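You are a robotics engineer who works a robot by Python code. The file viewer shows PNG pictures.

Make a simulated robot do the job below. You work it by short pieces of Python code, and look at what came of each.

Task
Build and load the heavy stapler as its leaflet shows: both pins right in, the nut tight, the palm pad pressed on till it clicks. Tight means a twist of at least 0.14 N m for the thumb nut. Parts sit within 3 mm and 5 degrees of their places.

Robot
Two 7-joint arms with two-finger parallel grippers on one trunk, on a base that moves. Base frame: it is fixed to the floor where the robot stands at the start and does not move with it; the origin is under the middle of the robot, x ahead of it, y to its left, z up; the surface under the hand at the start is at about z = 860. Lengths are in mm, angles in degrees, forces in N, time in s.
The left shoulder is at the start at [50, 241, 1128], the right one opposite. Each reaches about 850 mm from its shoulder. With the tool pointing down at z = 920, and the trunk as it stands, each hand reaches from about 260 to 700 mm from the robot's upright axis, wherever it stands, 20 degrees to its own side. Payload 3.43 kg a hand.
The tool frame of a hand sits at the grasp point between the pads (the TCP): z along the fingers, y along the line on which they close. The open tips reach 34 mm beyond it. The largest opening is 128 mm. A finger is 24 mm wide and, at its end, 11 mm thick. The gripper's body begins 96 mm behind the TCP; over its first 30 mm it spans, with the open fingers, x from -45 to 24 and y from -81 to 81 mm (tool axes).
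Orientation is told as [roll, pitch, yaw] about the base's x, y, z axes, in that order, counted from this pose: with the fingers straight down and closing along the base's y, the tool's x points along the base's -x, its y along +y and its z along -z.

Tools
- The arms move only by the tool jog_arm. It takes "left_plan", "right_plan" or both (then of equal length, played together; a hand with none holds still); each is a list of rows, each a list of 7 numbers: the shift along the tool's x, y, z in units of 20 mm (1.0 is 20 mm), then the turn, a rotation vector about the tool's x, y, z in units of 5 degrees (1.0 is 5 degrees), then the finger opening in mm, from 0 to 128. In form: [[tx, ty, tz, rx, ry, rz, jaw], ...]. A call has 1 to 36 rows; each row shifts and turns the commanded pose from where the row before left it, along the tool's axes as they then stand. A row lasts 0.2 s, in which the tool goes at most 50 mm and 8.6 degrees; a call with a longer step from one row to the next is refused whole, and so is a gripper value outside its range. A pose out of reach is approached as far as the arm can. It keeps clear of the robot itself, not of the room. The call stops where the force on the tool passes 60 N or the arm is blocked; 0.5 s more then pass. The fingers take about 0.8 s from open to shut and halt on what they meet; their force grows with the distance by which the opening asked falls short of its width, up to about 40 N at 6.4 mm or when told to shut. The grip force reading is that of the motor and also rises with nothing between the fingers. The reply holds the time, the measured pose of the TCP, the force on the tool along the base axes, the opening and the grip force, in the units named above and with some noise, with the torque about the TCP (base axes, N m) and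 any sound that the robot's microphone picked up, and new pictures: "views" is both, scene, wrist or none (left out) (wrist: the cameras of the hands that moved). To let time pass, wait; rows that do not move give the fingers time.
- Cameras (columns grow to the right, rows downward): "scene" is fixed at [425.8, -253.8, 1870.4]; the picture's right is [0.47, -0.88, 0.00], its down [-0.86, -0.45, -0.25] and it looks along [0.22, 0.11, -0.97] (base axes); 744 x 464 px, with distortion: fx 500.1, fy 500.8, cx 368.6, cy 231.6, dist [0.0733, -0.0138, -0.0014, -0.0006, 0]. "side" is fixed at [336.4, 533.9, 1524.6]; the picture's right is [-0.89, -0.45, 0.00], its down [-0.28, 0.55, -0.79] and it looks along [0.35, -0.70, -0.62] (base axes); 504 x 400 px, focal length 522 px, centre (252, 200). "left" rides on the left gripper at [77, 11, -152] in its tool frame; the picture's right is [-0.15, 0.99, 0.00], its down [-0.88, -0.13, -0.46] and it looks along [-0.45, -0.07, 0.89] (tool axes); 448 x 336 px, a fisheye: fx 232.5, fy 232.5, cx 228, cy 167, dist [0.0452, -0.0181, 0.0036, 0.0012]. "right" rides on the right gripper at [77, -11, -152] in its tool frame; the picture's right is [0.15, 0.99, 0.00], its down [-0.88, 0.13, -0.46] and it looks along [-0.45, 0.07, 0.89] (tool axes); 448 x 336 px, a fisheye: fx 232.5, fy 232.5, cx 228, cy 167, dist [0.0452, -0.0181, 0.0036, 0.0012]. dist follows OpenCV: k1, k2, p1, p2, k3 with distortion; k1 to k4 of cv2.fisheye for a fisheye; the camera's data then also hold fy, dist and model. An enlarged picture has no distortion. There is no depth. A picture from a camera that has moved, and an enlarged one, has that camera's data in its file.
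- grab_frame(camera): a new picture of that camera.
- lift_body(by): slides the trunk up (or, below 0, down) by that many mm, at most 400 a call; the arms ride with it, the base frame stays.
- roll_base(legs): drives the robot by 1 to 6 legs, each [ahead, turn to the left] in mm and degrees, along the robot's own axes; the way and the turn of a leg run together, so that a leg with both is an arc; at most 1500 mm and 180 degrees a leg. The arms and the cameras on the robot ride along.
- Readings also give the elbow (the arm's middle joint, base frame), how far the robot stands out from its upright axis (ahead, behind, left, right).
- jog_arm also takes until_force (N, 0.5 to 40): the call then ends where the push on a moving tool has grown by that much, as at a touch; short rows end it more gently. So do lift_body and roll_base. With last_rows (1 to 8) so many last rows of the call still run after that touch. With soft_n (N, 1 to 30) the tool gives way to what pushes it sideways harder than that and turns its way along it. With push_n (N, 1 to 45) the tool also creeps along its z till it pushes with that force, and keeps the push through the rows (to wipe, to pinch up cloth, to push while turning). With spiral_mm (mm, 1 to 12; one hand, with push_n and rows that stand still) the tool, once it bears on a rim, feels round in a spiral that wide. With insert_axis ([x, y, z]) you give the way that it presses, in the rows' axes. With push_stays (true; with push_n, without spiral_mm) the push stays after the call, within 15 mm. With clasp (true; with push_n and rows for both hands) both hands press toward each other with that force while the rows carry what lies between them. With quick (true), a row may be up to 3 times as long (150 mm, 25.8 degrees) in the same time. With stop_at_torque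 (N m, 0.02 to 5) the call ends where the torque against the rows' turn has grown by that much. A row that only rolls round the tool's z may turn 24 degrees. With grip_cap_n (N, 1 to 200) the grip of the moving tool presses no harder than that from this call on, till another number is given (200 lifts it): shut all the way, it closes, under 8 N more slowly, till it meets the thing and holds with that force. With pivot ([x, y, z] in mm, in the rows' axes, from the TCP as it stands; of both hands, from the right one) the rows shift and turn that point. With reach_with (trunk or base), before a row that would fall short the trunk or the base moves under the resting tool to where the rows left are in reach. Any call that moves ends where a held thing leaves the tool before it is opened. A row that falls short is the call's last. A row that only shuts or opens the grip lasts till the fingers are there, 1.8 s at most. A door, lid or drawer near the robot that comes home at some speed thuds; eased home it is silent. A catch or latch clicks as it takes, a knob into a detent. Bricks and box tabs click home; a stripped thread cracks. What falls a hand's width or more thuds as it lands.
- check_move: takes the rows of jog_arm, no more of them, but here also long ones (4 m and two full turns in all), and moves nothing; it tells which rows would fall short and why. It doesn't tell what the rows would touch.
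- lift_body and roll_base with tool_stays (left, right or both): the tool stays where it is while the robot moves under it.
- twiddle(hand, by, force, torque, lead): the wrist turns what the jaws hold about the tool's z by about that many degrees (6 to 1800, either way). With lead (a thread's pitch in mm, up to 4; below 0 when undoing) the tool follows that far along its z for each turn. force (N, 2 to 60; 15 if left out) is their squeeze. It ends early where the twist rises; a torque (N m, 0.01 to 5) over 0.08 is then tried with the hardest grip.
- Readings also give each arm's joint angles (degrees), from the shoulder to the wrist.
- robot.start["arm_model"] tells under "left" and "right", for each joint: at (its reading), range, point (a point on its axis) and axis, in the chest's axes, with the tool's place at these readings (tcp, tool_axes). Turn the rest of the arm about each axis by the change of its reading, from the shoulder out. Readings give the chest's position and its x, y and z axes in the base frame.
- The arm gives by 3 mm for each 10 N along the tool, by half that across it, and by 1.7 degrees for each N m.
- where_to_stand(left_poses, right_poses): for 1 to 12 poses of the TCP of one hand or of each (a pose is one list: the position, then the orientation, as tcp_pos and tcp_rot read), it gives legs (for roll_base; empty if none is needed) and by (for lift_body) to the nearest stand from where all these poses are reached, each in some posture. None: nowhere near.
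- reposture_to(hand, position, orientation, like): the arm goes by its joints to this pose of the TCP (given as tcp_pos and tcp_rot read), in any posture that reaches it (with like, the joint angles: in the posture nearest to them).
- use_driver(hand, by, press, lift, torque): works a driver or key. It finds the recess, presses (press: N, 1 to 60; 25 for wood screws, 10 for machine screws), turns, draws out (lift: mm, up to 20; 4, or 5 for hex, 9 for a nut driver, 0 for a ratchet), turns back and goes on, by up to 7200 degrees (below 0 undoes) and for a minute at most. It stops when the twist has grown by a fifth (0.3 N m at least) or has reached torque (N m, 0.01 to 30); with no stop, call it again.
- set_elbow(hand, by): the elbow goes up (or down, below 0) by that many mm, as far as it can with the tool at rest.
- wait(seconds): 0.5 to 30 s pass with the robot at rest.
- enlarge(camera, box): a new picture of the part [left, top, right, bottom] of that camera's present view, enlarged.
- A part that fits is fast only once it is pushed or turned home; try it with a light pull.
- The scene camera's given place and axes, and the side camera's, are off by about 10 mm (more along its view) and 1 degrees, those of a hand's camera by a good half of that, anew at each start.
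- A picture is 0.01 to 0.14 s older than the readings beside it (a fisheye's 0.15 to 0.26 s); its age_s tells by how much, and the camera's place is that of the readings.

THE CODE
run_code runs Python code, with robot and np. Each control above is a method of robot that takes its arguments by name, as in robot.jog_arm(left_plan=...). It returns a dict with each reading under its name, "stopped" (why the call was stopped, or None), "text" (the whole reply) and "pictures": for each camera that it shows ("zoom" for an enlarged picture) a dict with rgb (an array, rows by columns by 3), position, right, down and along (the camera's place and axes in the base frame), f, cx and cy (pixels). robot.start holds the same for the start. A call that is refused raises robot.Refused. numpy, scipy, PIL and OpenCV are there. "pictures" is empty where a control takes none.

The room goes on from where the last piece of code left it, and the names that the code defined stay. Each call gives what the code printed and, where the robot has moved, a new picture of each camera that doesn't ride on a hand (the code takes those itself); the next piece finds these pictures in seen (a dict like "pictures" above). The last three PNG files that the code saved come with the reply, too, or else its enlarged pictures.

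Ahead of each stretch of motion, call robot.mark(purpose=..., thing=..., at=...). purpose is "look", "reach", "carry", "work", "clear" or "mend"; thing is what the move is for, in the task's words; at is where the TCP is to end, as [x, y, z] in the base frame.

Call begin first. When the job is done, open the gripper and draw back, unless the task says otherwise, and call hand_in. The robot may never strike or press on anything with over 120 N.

Request:
begin()

```text
The code runs in /workdir/runs/start0.
clock: 0.0
left_tcp_pos: [300.3, 50.2, 1181.7]
left_tcp_rot: [-0.1, 0.1, 0.0]
left_wrist_force: [-0.1, 0.9, 0.6]
left_torque: [0.02, -0.02, -0.02]
left_opening: 127.8
left_finger_force: 0.0
left_joint angles: [125.1, 19.9, -73.2, 98.7, -50.6, 109.7, -88.9]
left_elbow: [289.6, 329.8, 1301.2]
right_tcp_pos: [502.0, -126.0, 1063.8]
right_tcp_rot: [0.0, 0.0, -0.1]
right_wrist_force: [-0.1, -0.6, -0.3]
right_torque: [0.01, 0.04, 0.0]
right_opening: 128.1
right_finger_force: 0.0
right_joint angles: [108.7, 25.3, -86.7, 79.1, -75.2, 103.9, -123.9]
right_elbow: [326.0, -356.0, 1222.4]
trunk travel left (down, up): [-299.0, 102.0]
robot x, y, heading: [2.2, 1.3, 0.1]
stands out: [548.0, 280.0, 391.0, 420.0]
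chest position: [0.0, -0.4, 1128.4]
chest axes: [[1.0, 0.0, 0.0], [0.0, 1.0, 0.0], [0.0, 0.0, 1.0]]
at 0 s; pictures: scene, side
```

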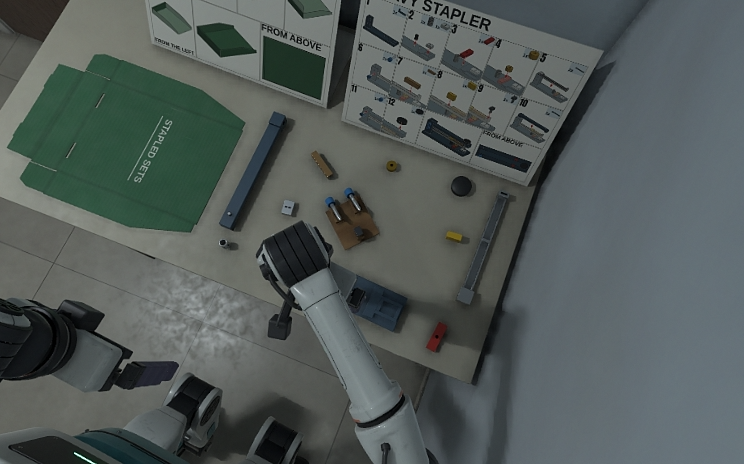

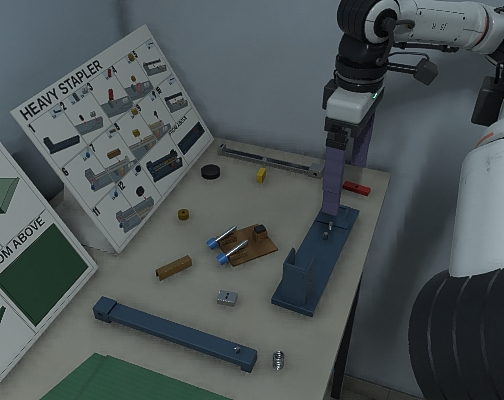

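```python
from PIL import Image
import cv2
print(robot.start.keys())
print(robot.start['arm_model'])
def save(p,name,scale=1):
    im=Image.fromarray(np.asarray(p['rgb']).astype(np.uint8))
    if scale!=1: im=im.resize((int(im.width*scale),int(im.height*scale)),Image.LANCZOS)
    im.save(name); return im.size
def zoom(cam,box,name,scale=1):
    r=robot.enlarge(camera=cam,box=list(box)); p=r['pictures']['zoom']; print(name,save(p,name,scale),{k:(np.round(v,4).tolist() if k in('position','right','down','along') else v) for k,v in p.items() if k!='rgb'}); return p
z1=zoom('scene',[335,0,610,190],'a.png')
z2=zoom('side',[0,15,225,260],'b.png')
```

```text
dict_keys(['stopped', 'text', 'clock', 'left_tcp_pos', 'left_tcp_rot', 'left_wrist_force', 'left_torque', 'left_opening', 'left_finger_force', 'left_joint angles', 'left_elbow', 'right_tcp_pos', 'right_tcp_rot', 'right_wrist_force', 'right_torque', 'right_opening', 'right_finger_force', 'right_joint angles', 'right_elbow', 'trunk travel left (down, up)', 'robot x, y, heading', 'stands out', 'chest position', 'chest axes', 'pictures', 'arm_model'])
{'left': {'at': [125.09, 19.92, -73.18, 98.65, -50.55, 109.66, -88.92], 'range': [[-66.0, 170.0], [-23.0, 147.0], [-147.0, 147.0], [2.0, 144.0], [-164.0, 164.0], [-115.0, 115.0], [-172.0, 172.0]], 'point': [[50.0, 176.7, 0.0], [50.0, 241.1, 0.0], [121.5, 272.8, 50.3], [290.5, 328.8, 176.0], [304.4, 242.5, 220.5], [301.1, 50.5, 289.5], [301.1, 50.4, 234.5]], 'axis': [[0.0, -1.0, 0.0], [-0.5749, 0.0, 0.8182], [-0.7693, -0.3408, -0.5405], [0.631, -0.2721, -0.7265], [0.0163, 0.9409, -0.3382], [0.9999, -0.0173, 0.0003], [-0.0002, 0.0019, 1.0]], 'slides': [False, False, False, False, False, False, False], 'tcp': [301.1, 50.1, 53.5], 'tool_axes': [[-1.0, -0.0016, -0.0002], [-0.0016, 1.0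, -0.0019], [0.0002, -0.0019, -1.0]]}, 'right': {'at': [108.73, 25.35, -86.74, 79.08, -75.17, 103.94, -123.9], 'range': [[-66.0, 170.0], [-23.0, 147.0], [-147.0, 147.0], [2.0, 144.0], [-164.0, 164.0], [-115.0, 115.0], [-172.0, 172.0]], 'point': [[50.0, -176.8, 0.0], [50.0, -241.2, 0.0], [129.6, -281.0, 27.0], [323.1, -355.8, 93.8], [390.4, -290.4, 122.0], [500.9, -126.2, 171.5], [501.0, -126.1, 116.5]], 'axis': [[0.0, -1.0, 0.0], [0.321, 0.0, -0.9471], [0.8559, -0.4281, 0.2901], [-0.3435, -0.0513, 0.9377], [0.5417, 0.8049, 0.2425], [-0.8296, 0.5584, -0.0003], [0.0012, 0.0011, -1.0]], 'slides': [False, False, False, False, False, False, False], 'tcp': [501.2, -125.9, -64.5], 'tool_axes': [[-1.0, 0.0009, -0.0012], [0.0009, 1.0, 0.0011], [0.0012, 0.0011, -1.0]]}}
a.png (744, 462) {'position': [425.8, -253.8, 1870.4], 'right': [0.4661, -0.8847, 0.0], 'down': [-0.8576, -0.4519, -0.2456], 'along': [0.2173, 0.1145, -0.9694], 'f': 1237.0, 'cx': 119.4, 'cy': 562.4, 'age_s': 0.096}
b.png (504, 400) {'position': [336.4, 533.9, 1524.6], 'right': [-0.8935, -0.449, 0.0], 'down': [-0.2767, 0.5506, -0.7876], 'along': [0.3536, -0.7037, -0.6162], 'f': 852.3, 'cx': 411.4, 'cy': 302.0, 'age_s': 0.106}
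at 0 s; pictures: a.png, b.png
```

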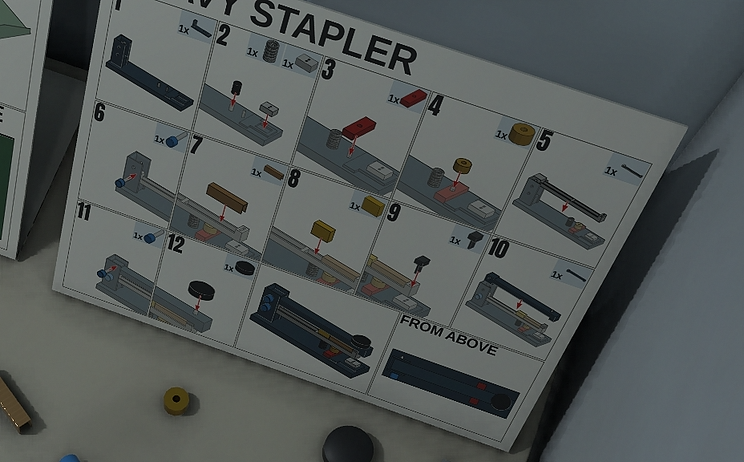

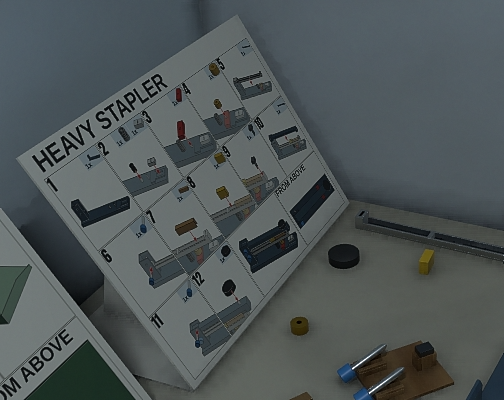

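```python
def zoom(cam,box,name,scale=1,gain=1.6,q=False):
    r=robot.enlarge(camera=cam,box=[float(b) for b in box]); p=r['pictures']['zoom']
    if name:
        im=np.clip(255*(np.asarray(p['rgb'])/255.*gain)**0.85,0,255).astype(np.uint8)
        save({'rgb':im},name,scale)
    if not q: print(name,p['rgb'].shape,p['f'],p['cx'],p['cy'])
    return p
zoom('scene',[355,0,465,70],'a.png',1.6)
zoom('scene',[425,20,535,95],'b.png',1.6)
zoom('scene',[495,40,605,115],'c.png',1.6)
```

```text
a.png (462, 744, 3) 3403.6 92.9 1548.1
b.png (462, 744, 3) 3132.9 -317.0 1304.3
c.png (462, 744, 3) 3112.6 -738.1 1171.9
at 0 s; pictures: a.png, b.png, c.png
```

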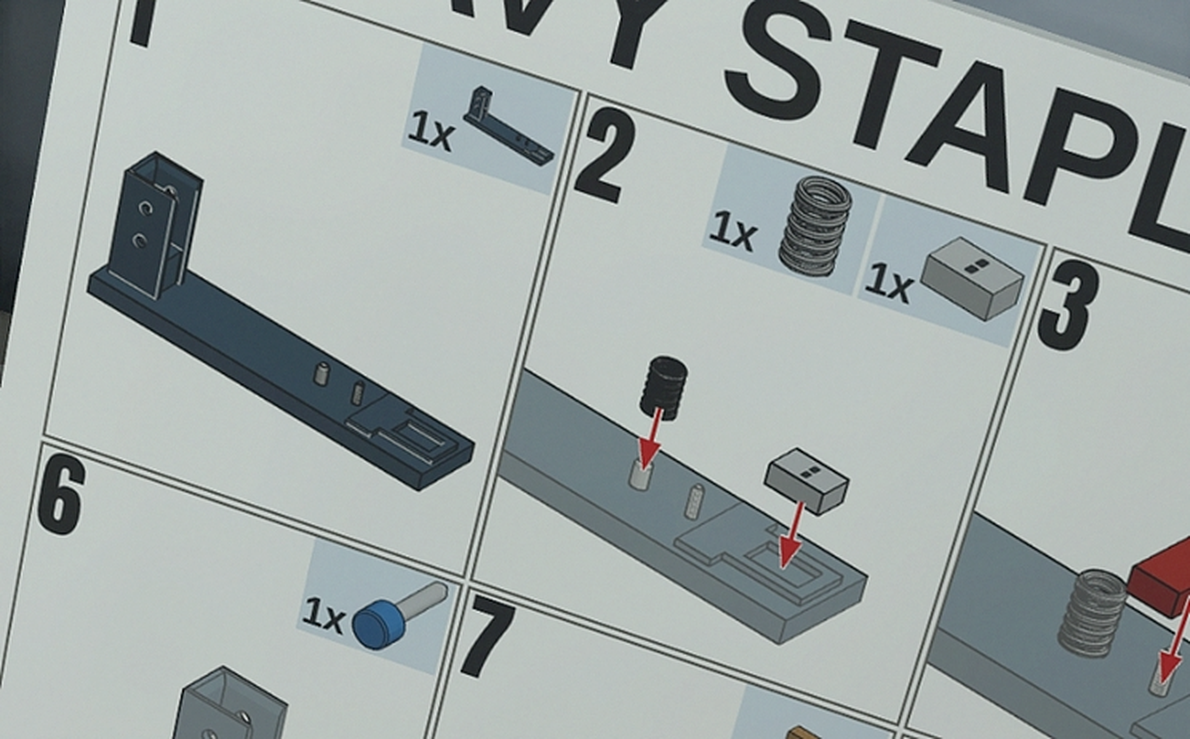

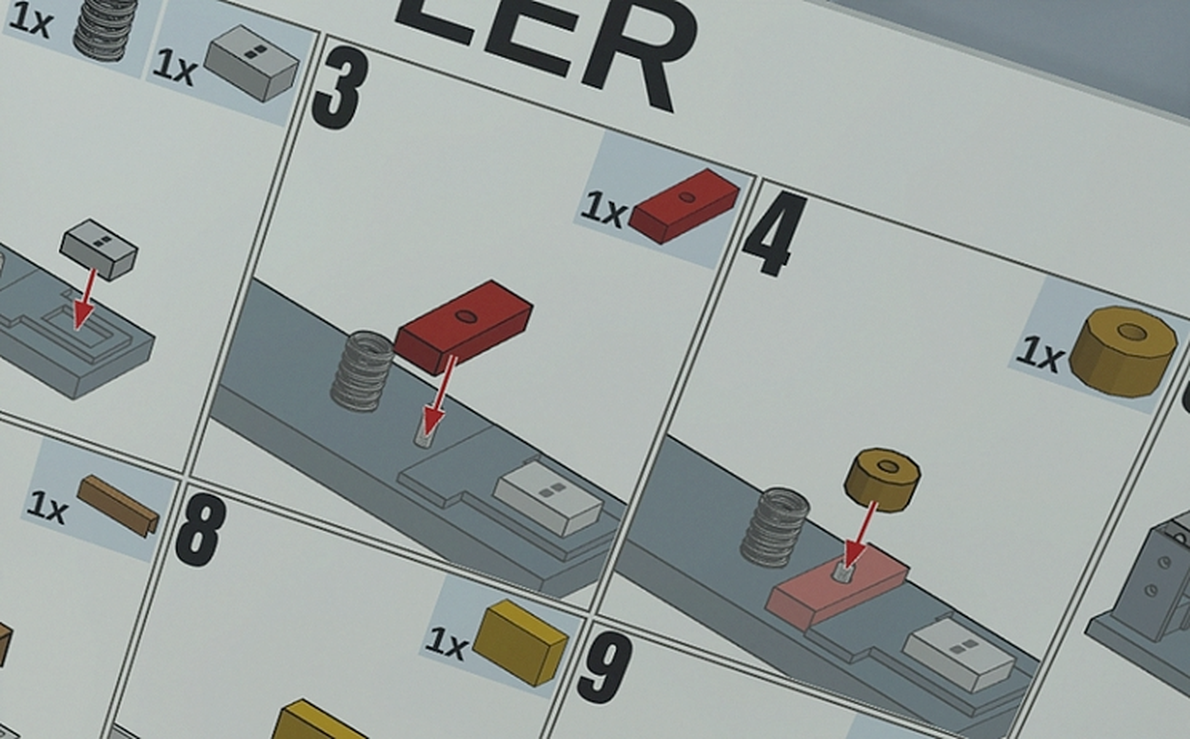

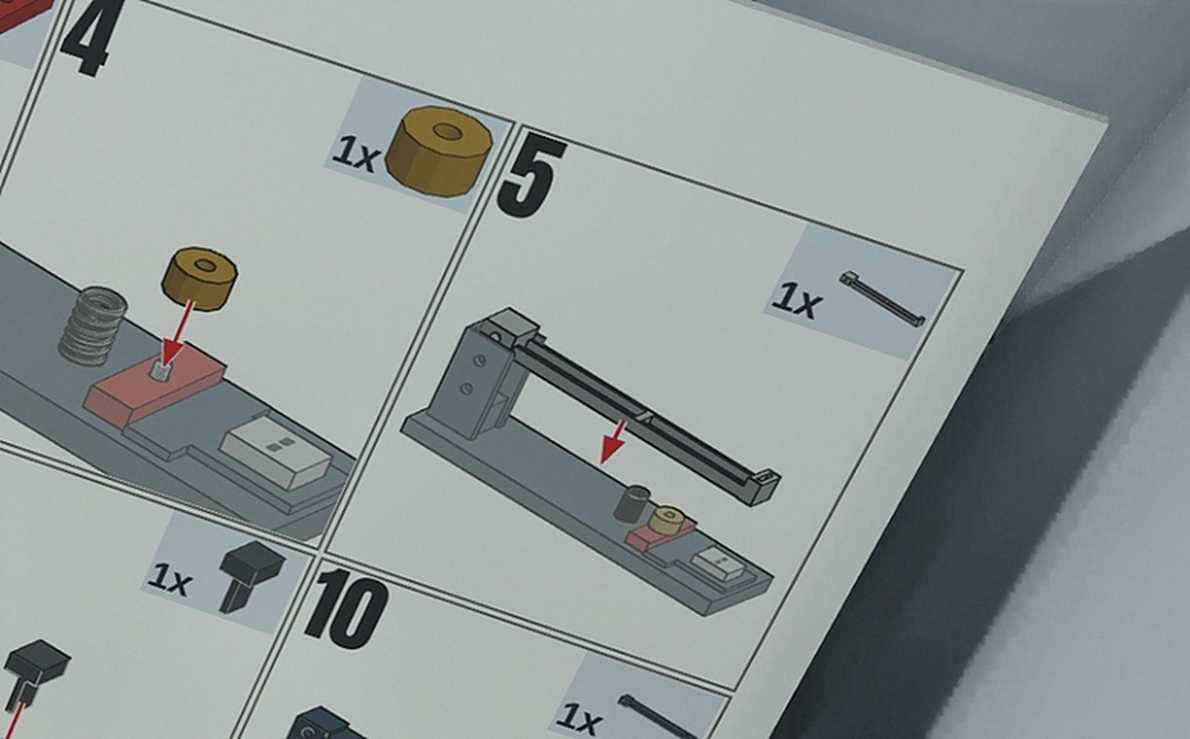

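```python
zoom('scene',[345,38,455,113],'a.png',1.6)
zoom('scene',[420,60,530,135],'b.png',1.6)
zoom('scene',[470,90,580,180],'c.png',1.6)
```

```text
a.png (462, 744, 3) 3146.7 175.6 1201.8
b.png (462, 744, 3) 3112.6 -284.1 1055.5
c.png (462, 744, 3) 2586.4 -427.9 724.2
at 0 s; pictures: a.png, b.png, c.png
```

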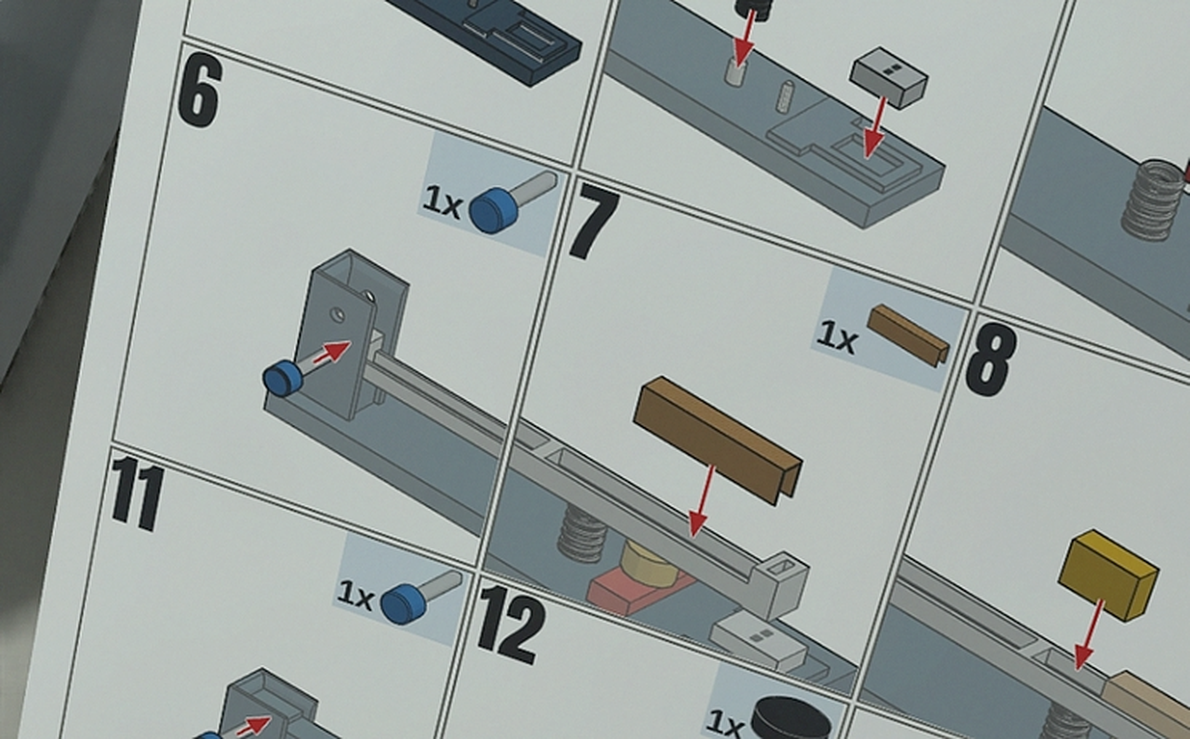

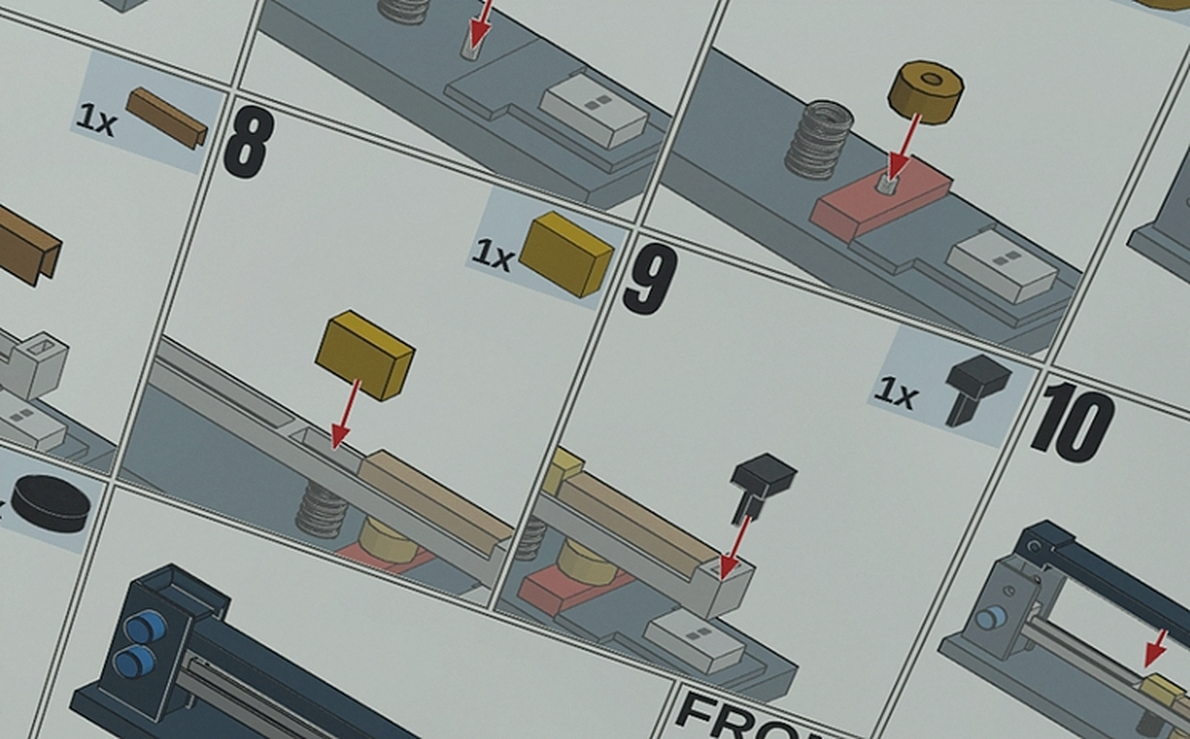

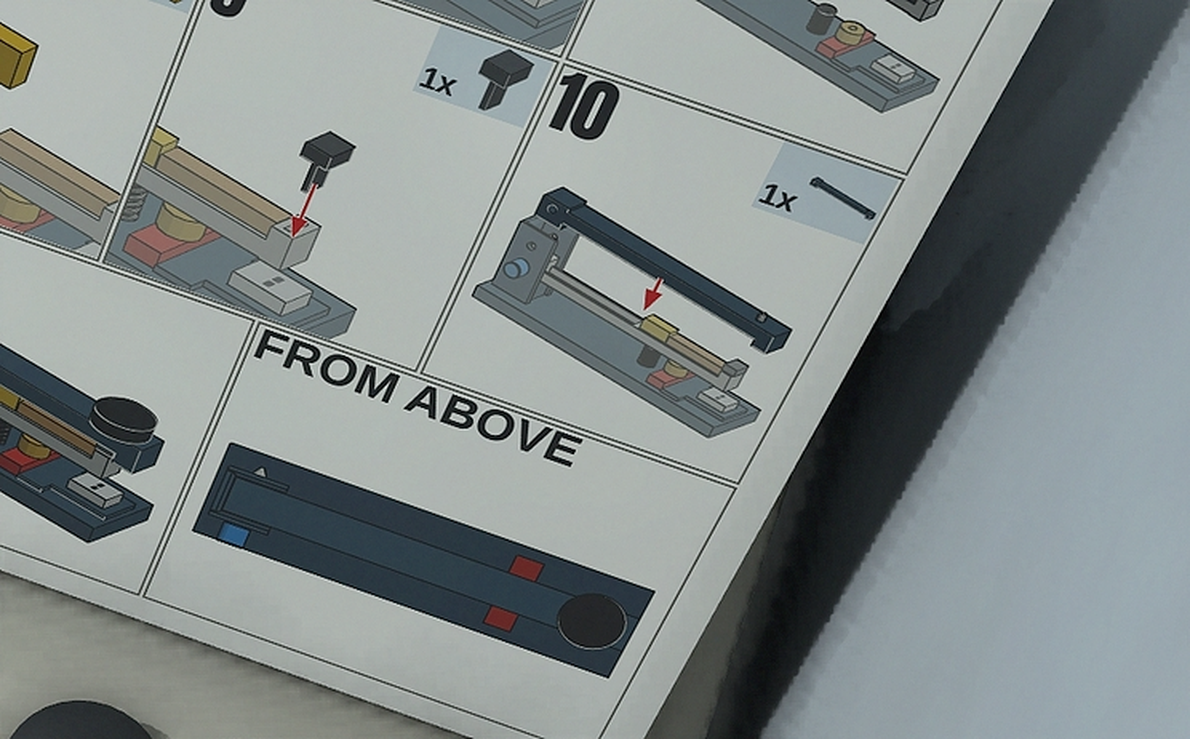

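```python
zoom('scene',[338,78,438,148],'a.png',1.6)
zoom('scene',[405,100,505,165],'b.png',1.6)
zoom('scene',[200,100,540,370],'c.png',1.6)
```

```text
a.png (462, 744, 3) 3344.2 242.7 1017.4
b.png (462, 744, 3) 3577.1 -242.4 933.8
c.png (462, 744, 3) 860.8 369.4 224.8
at 0 s; pictures: a.png, b.png, c.png
```

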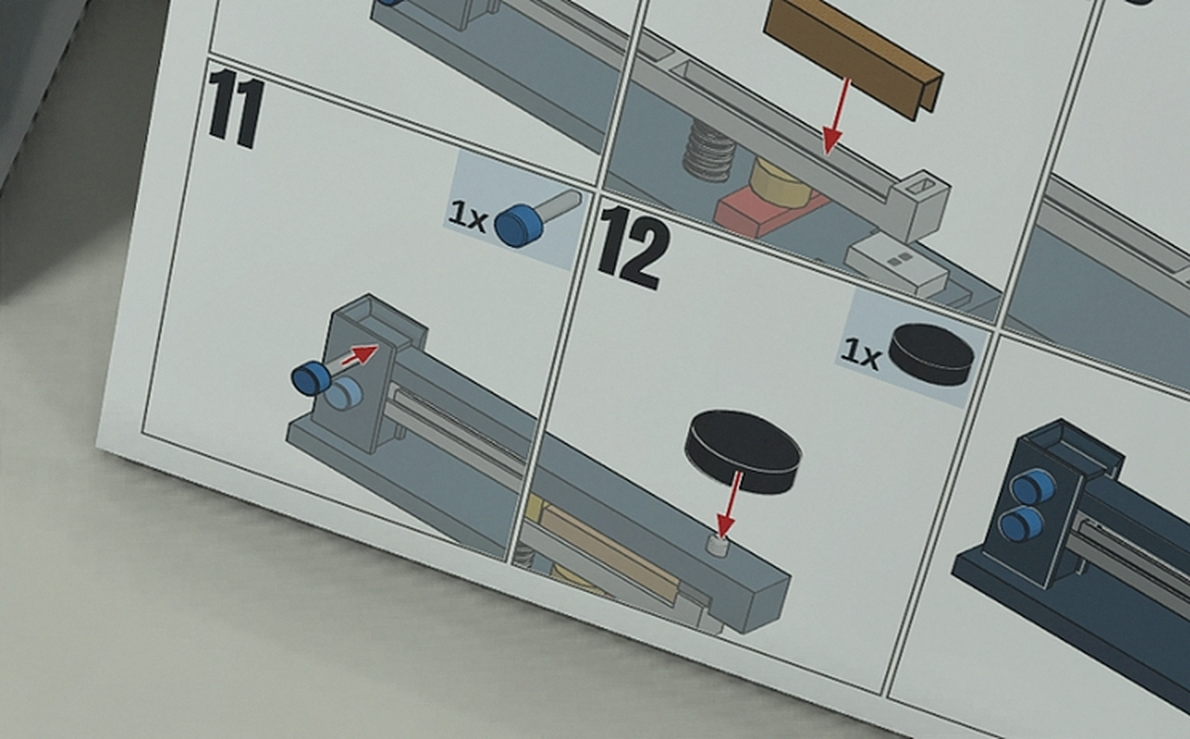

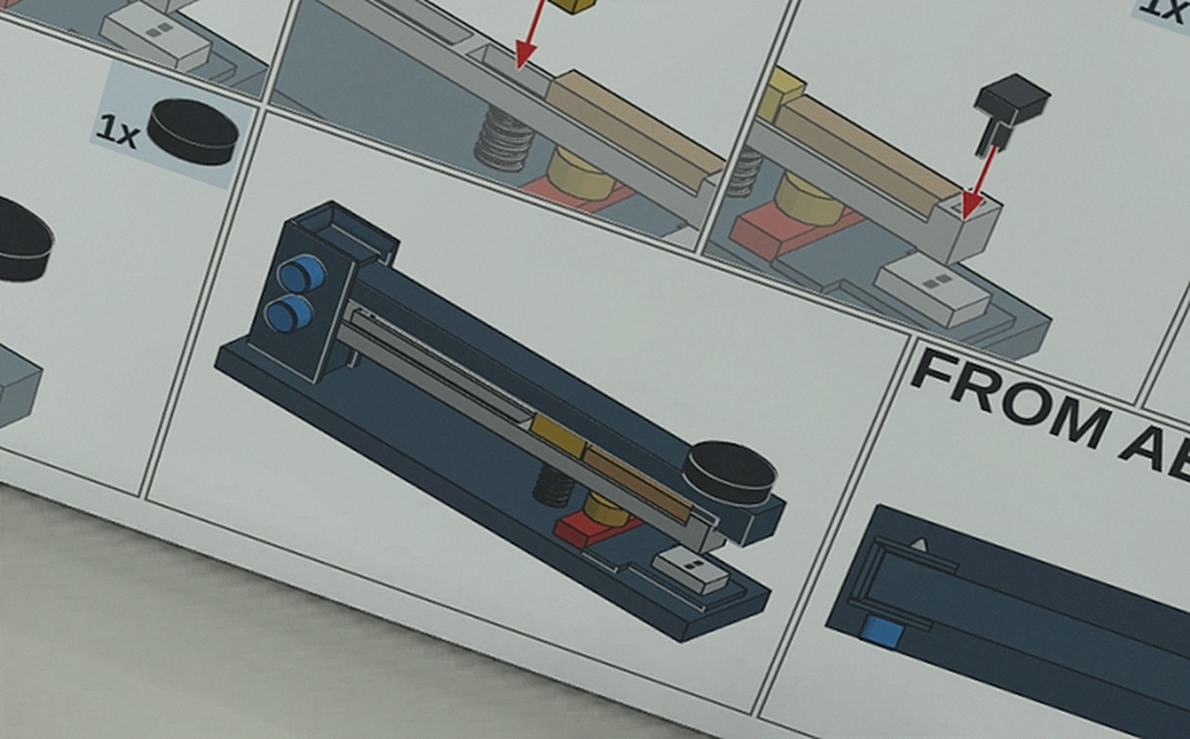

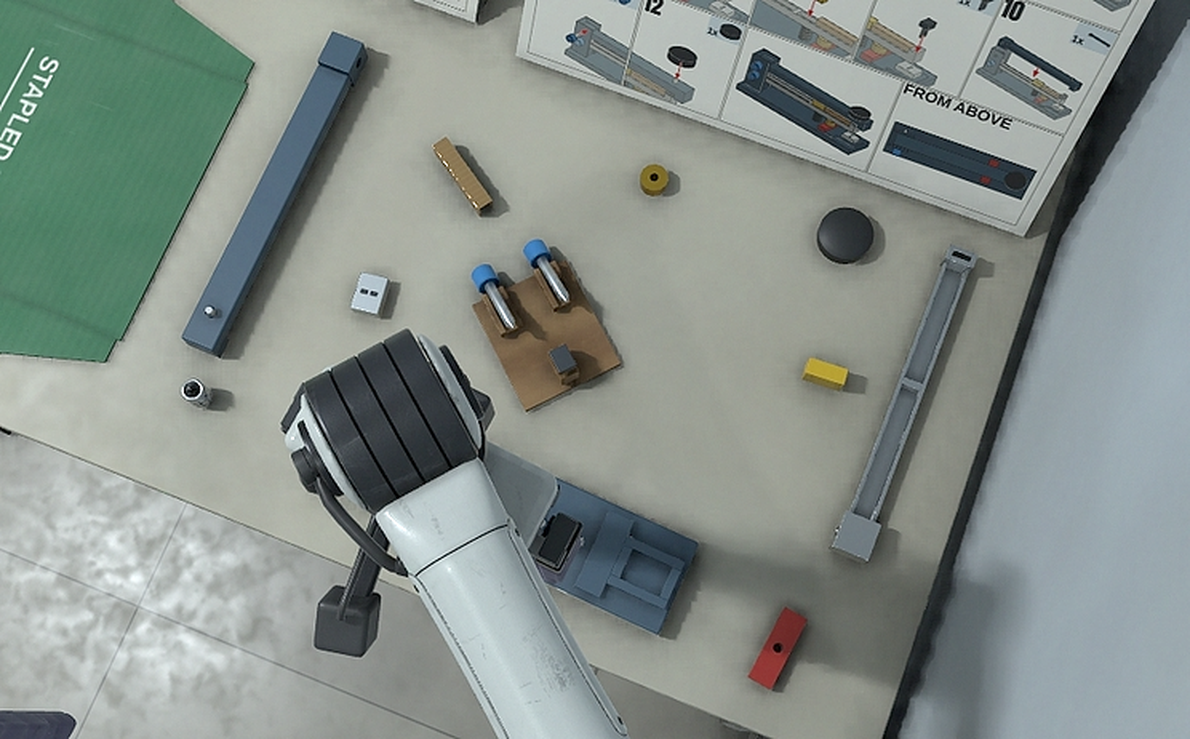

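```python
def bright(rgb,gain=1.6): return np.clip(255*(np.asarray(rgb)/255.*gain)**0.85,0,255).astype(np.uint8)
def grab(cam,name=None,scale=2,gain=1.3):
    r=robot.grab_frame(camera=cam); p=r['pictures'][cam]
    if name: save({'rgb':bright(p['rgb'],gain)},name,scale)
    return p
pr=grab('right','a.png',2.5); pl=grab('left','b.png',2.5)
print({k:v for k,v in pr.items() if k!='rgb'})
print({k:v for k,v in robot.start['pictures']['scene'].items() if k!='rgb'})
zoom('side',[80,130,400,390],'c.png',2.4)
```

```text
{'position': array([ 424.4, -137.9, 1215.6]), 'right': array([-1.458e-01,  9.893e-01,  3.000e-04]), 'down': array([0.88  , 0.1296, 0.457 ]), 'along': array([ 0.452 ,  0.0668, -0.8895]), 'f': 232.5, 'cx': 228.0, 'cy': 167.0, 'fy': 232.5, 'dist': array([ 0.0452, -0.0181,  0.0036,  0.0012]), 'model': 'fisheye', 'age_s': 0.191}
{'position': array([ 425.8, -253.8, 1870.4]), 'right': array([ 0.4661, -0.8847,  0.    ]), 'down': array([-0.8576, -0.4519, -0.2456]), 'along': array([ 0.2173,  0.1145, -0.9694]), 'f': 500.1, 'cx': 368.6, 'cy': 231.6, 'fy': 500.8, 'dist': array([ 0.0733, -0.0138, -0.0014, -0.0006,  0.    ]), 'model': 'radial', 'age_s': 0.096}
c.png (400, 504, 3) 803.2 270.5 107.7
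at 0 s; pictures: a.png, b.png, c.png
```

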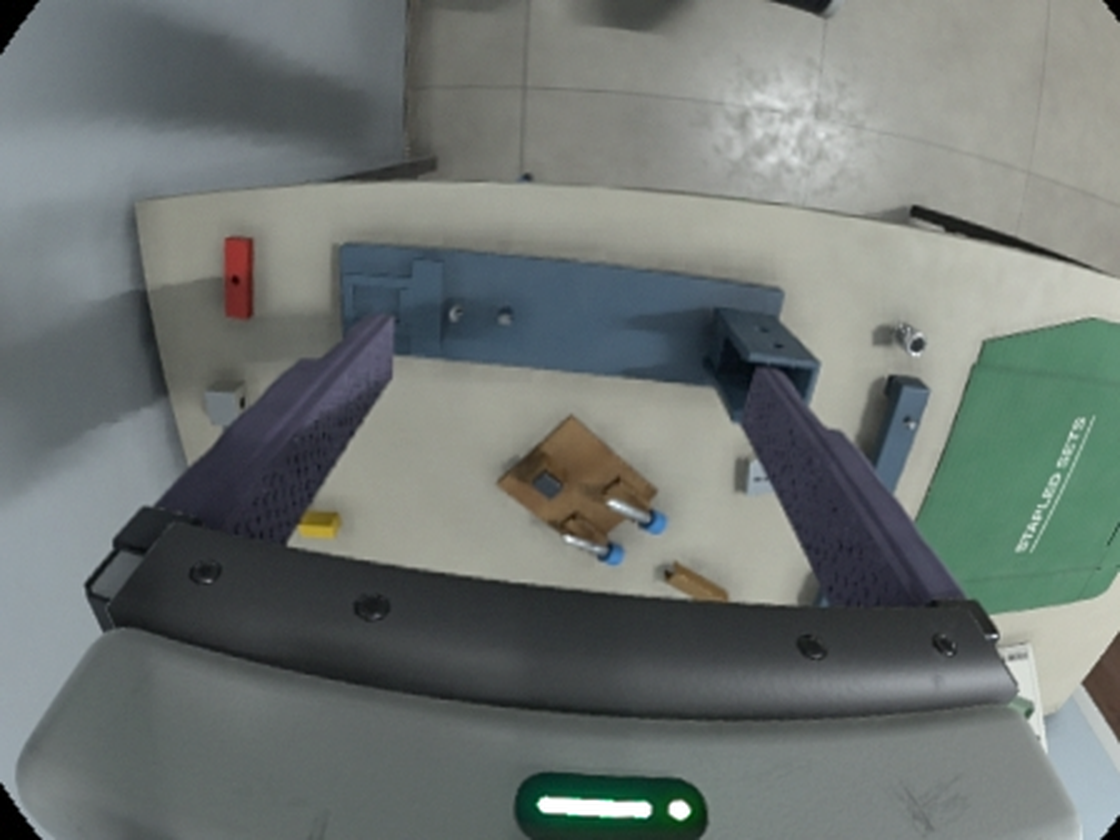

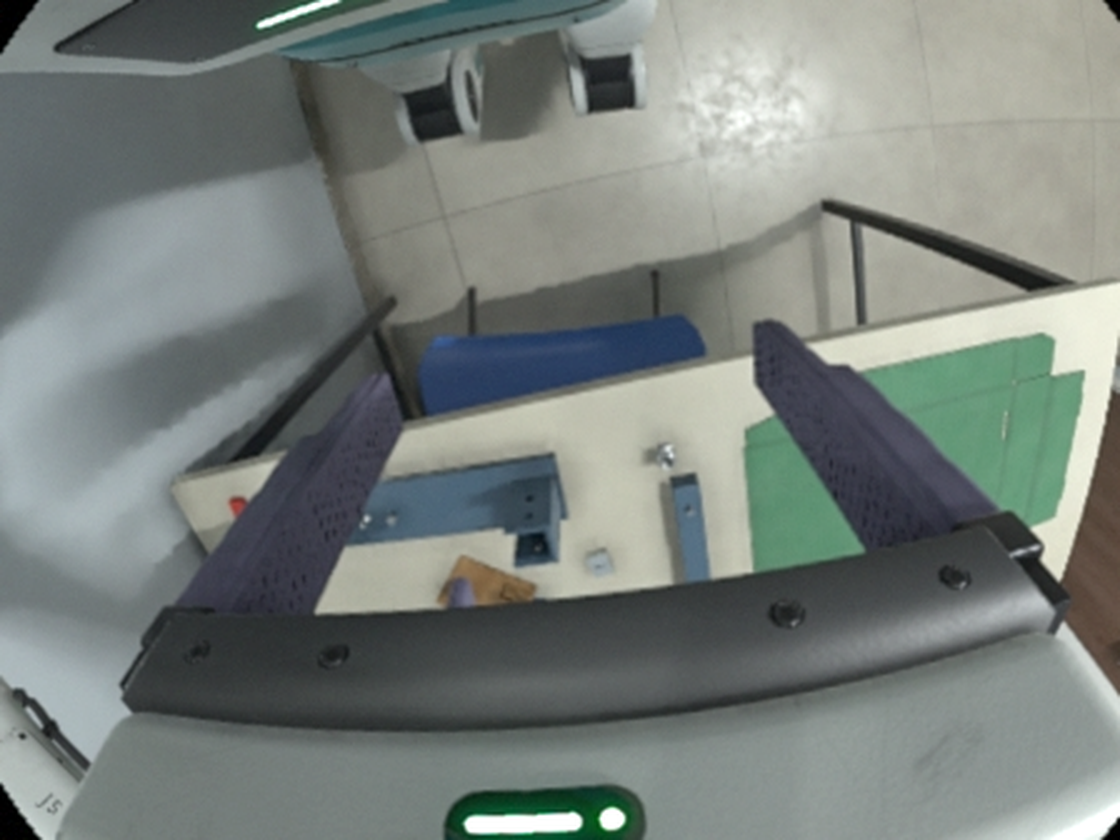

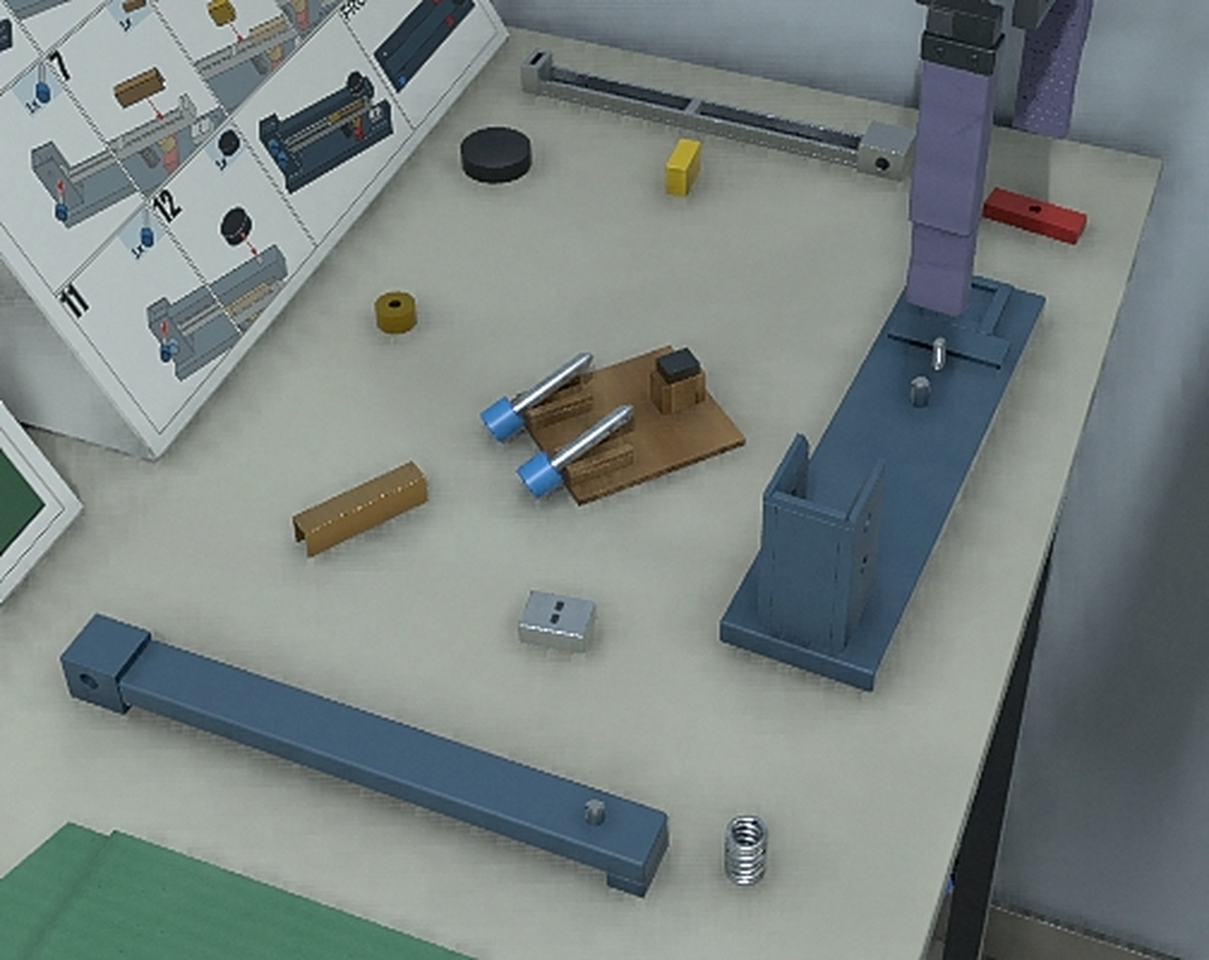

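```python
from PIL import ImageDraw
from scipy.spatial.transform import Rotation as Rot
P={}   # pictures by key
def camR(p): return np.array([p['right'],p['down'],p['along']]).T
def Z(cam,cx,cy,w,key):
    H={'scene':464/744,'side':400/504}.get(cam,336/448)
    h=w*H
    r=robot.enlarge(camera=cam,box=[cx-w/2,cy-h/2,cx+w/2,cy+h/2]); p=r['pictures']['zoom']; p['cam']=cam; P[key]=p
    return p
def show(key,name,scale=2,gain=1.6,pts=None,crop=None,lines=None):
    p=P[key] if isinstance(key,str) else key
    a=bright(p['rgb'],gain)
    x0=y0=0
    if crop: x0,y0,x1,y1=crop; a=a[y0:y1,x0:x1]
    im=Image.fromarray(a); im=im.resize((int(im.width*scale),int(im.height*scale)),Image.BICUBIC)
    d=ImageDraw.Draw(im)
    st=50 if scale<3.5 else 20
    T=lambda u,v:((u-x0+.5)*scale,(v-y0+.5)*scale)
    for u in range(0,800,st):
        if u<x0: continue
        X,_=T(u,0); d.line([X,0,X,8],fill=(255,255,0)); d.text((X+2,8),str(u),fill=(255,255,0))
        for v in range(0,500,st):
            X,Y=T(u,v); d.point([(X,Y),(X+1,Y),(X-1,Y),(X,Y+1),(X,Y-1)],fill=(255,0,255))
    for v in range(0,500,st):
        if v<y0: continue
        _,Y=T(0,v); d.line([0,Y,8,Y],fill=(255,255,0)); d.text((10,Y-5),str(v),fill=(255,255,0))
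    if pts is not None:
        for q in pts:
            X,Y=T(q[0],q[1]); d.line([X-5,Y,X-2,Y],fill=(255,0,0));d.line([X+2,Y,X+5,Y],fill=(255,0,0)); d.line([X,Y-5,X,Y-2],fill=(255,0,0));d.line([X,Y+2,X,Y+5],fill=(255,0,0))
    if lines is not None:
        for L in lines:
            d.line([T(*q) for q in L],fill=(255,40,40),width=1)
    im.save(name)
Z('scene',352,215,124,'sc_tray'); show('sc_tray','a.png')
Z('side',243,245,84,'sd_tray'); show('sd_tray','b.png')
Z('side',297,282,90,'sd_tower'); show('sd_tower','c.png')
print(P['sc_tray']['f'],P['sd_tray']['f'])
```

```text
2989.6 3132.3
at 0 s; pictures: a.png, b.png, c.png
```

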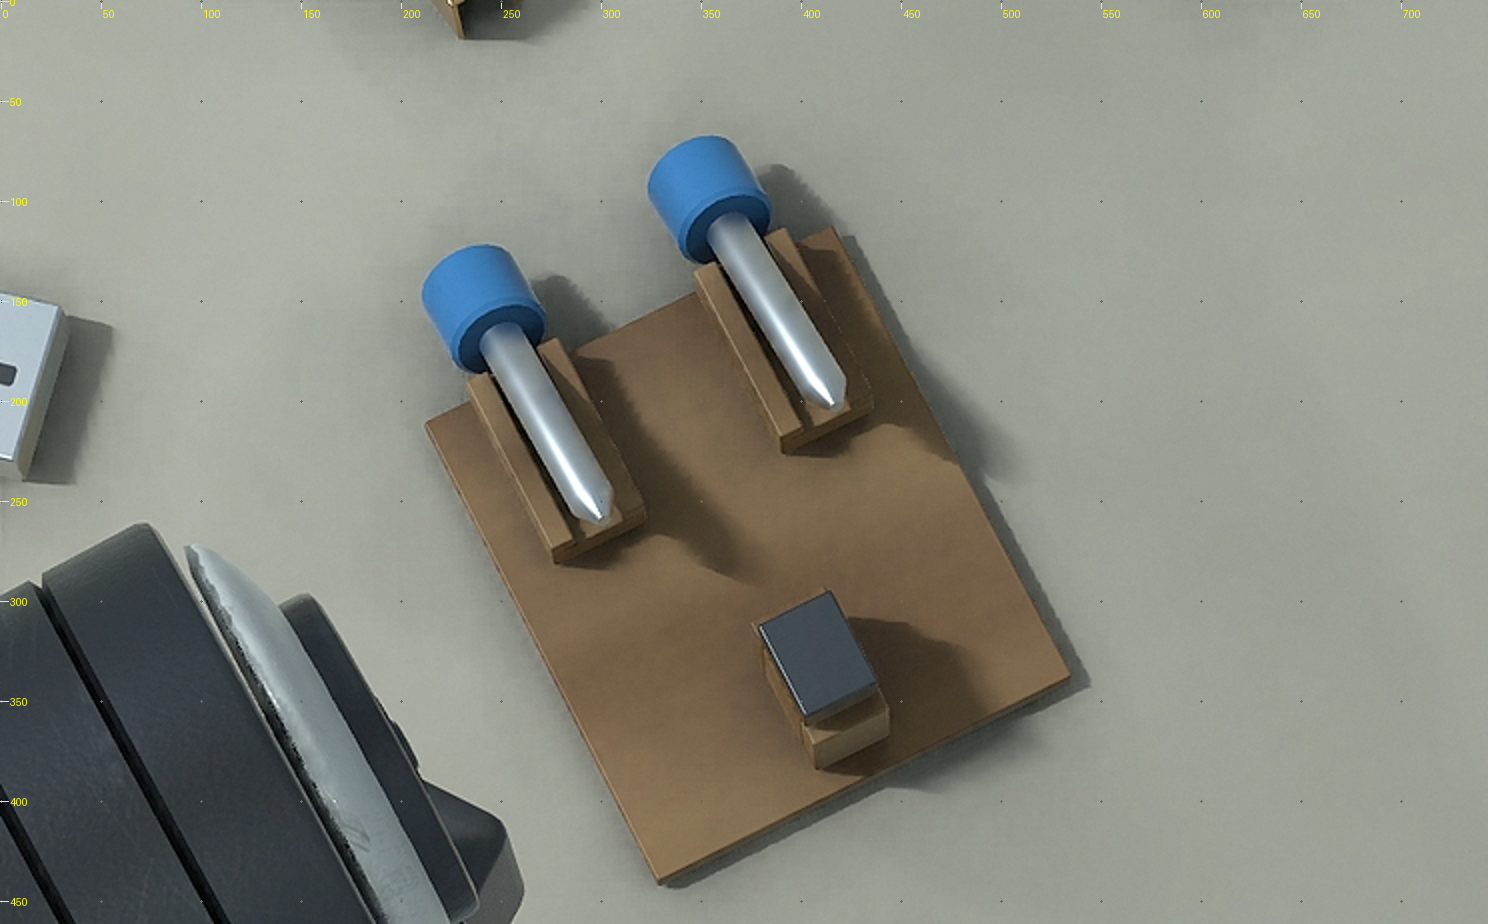

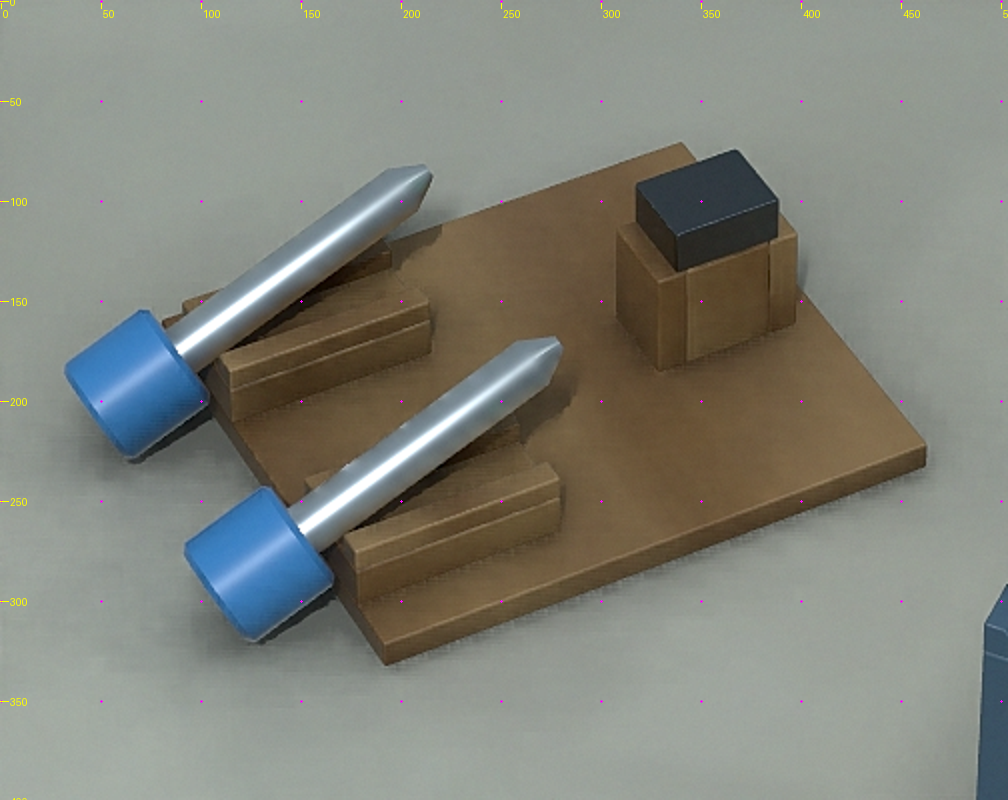

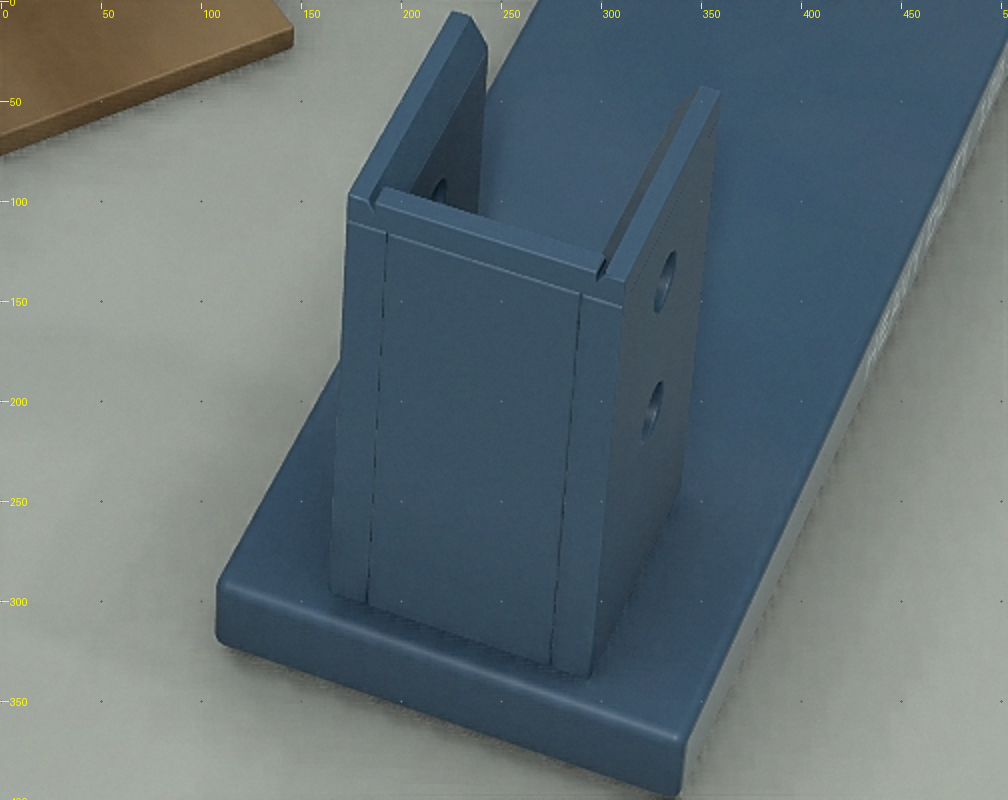

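```python
Z('scene',255,220,124,'sc_left'); show('sc_left','a.png')
Z('side',260,350,84,'sd_spring'); show('sd_spring','b.png')
Z('side',200,283,100,'sd_anvil'); show('sd_anvil','c.png')
```

```text
at 0 s; pictures: a.png, b.png, c.png
```

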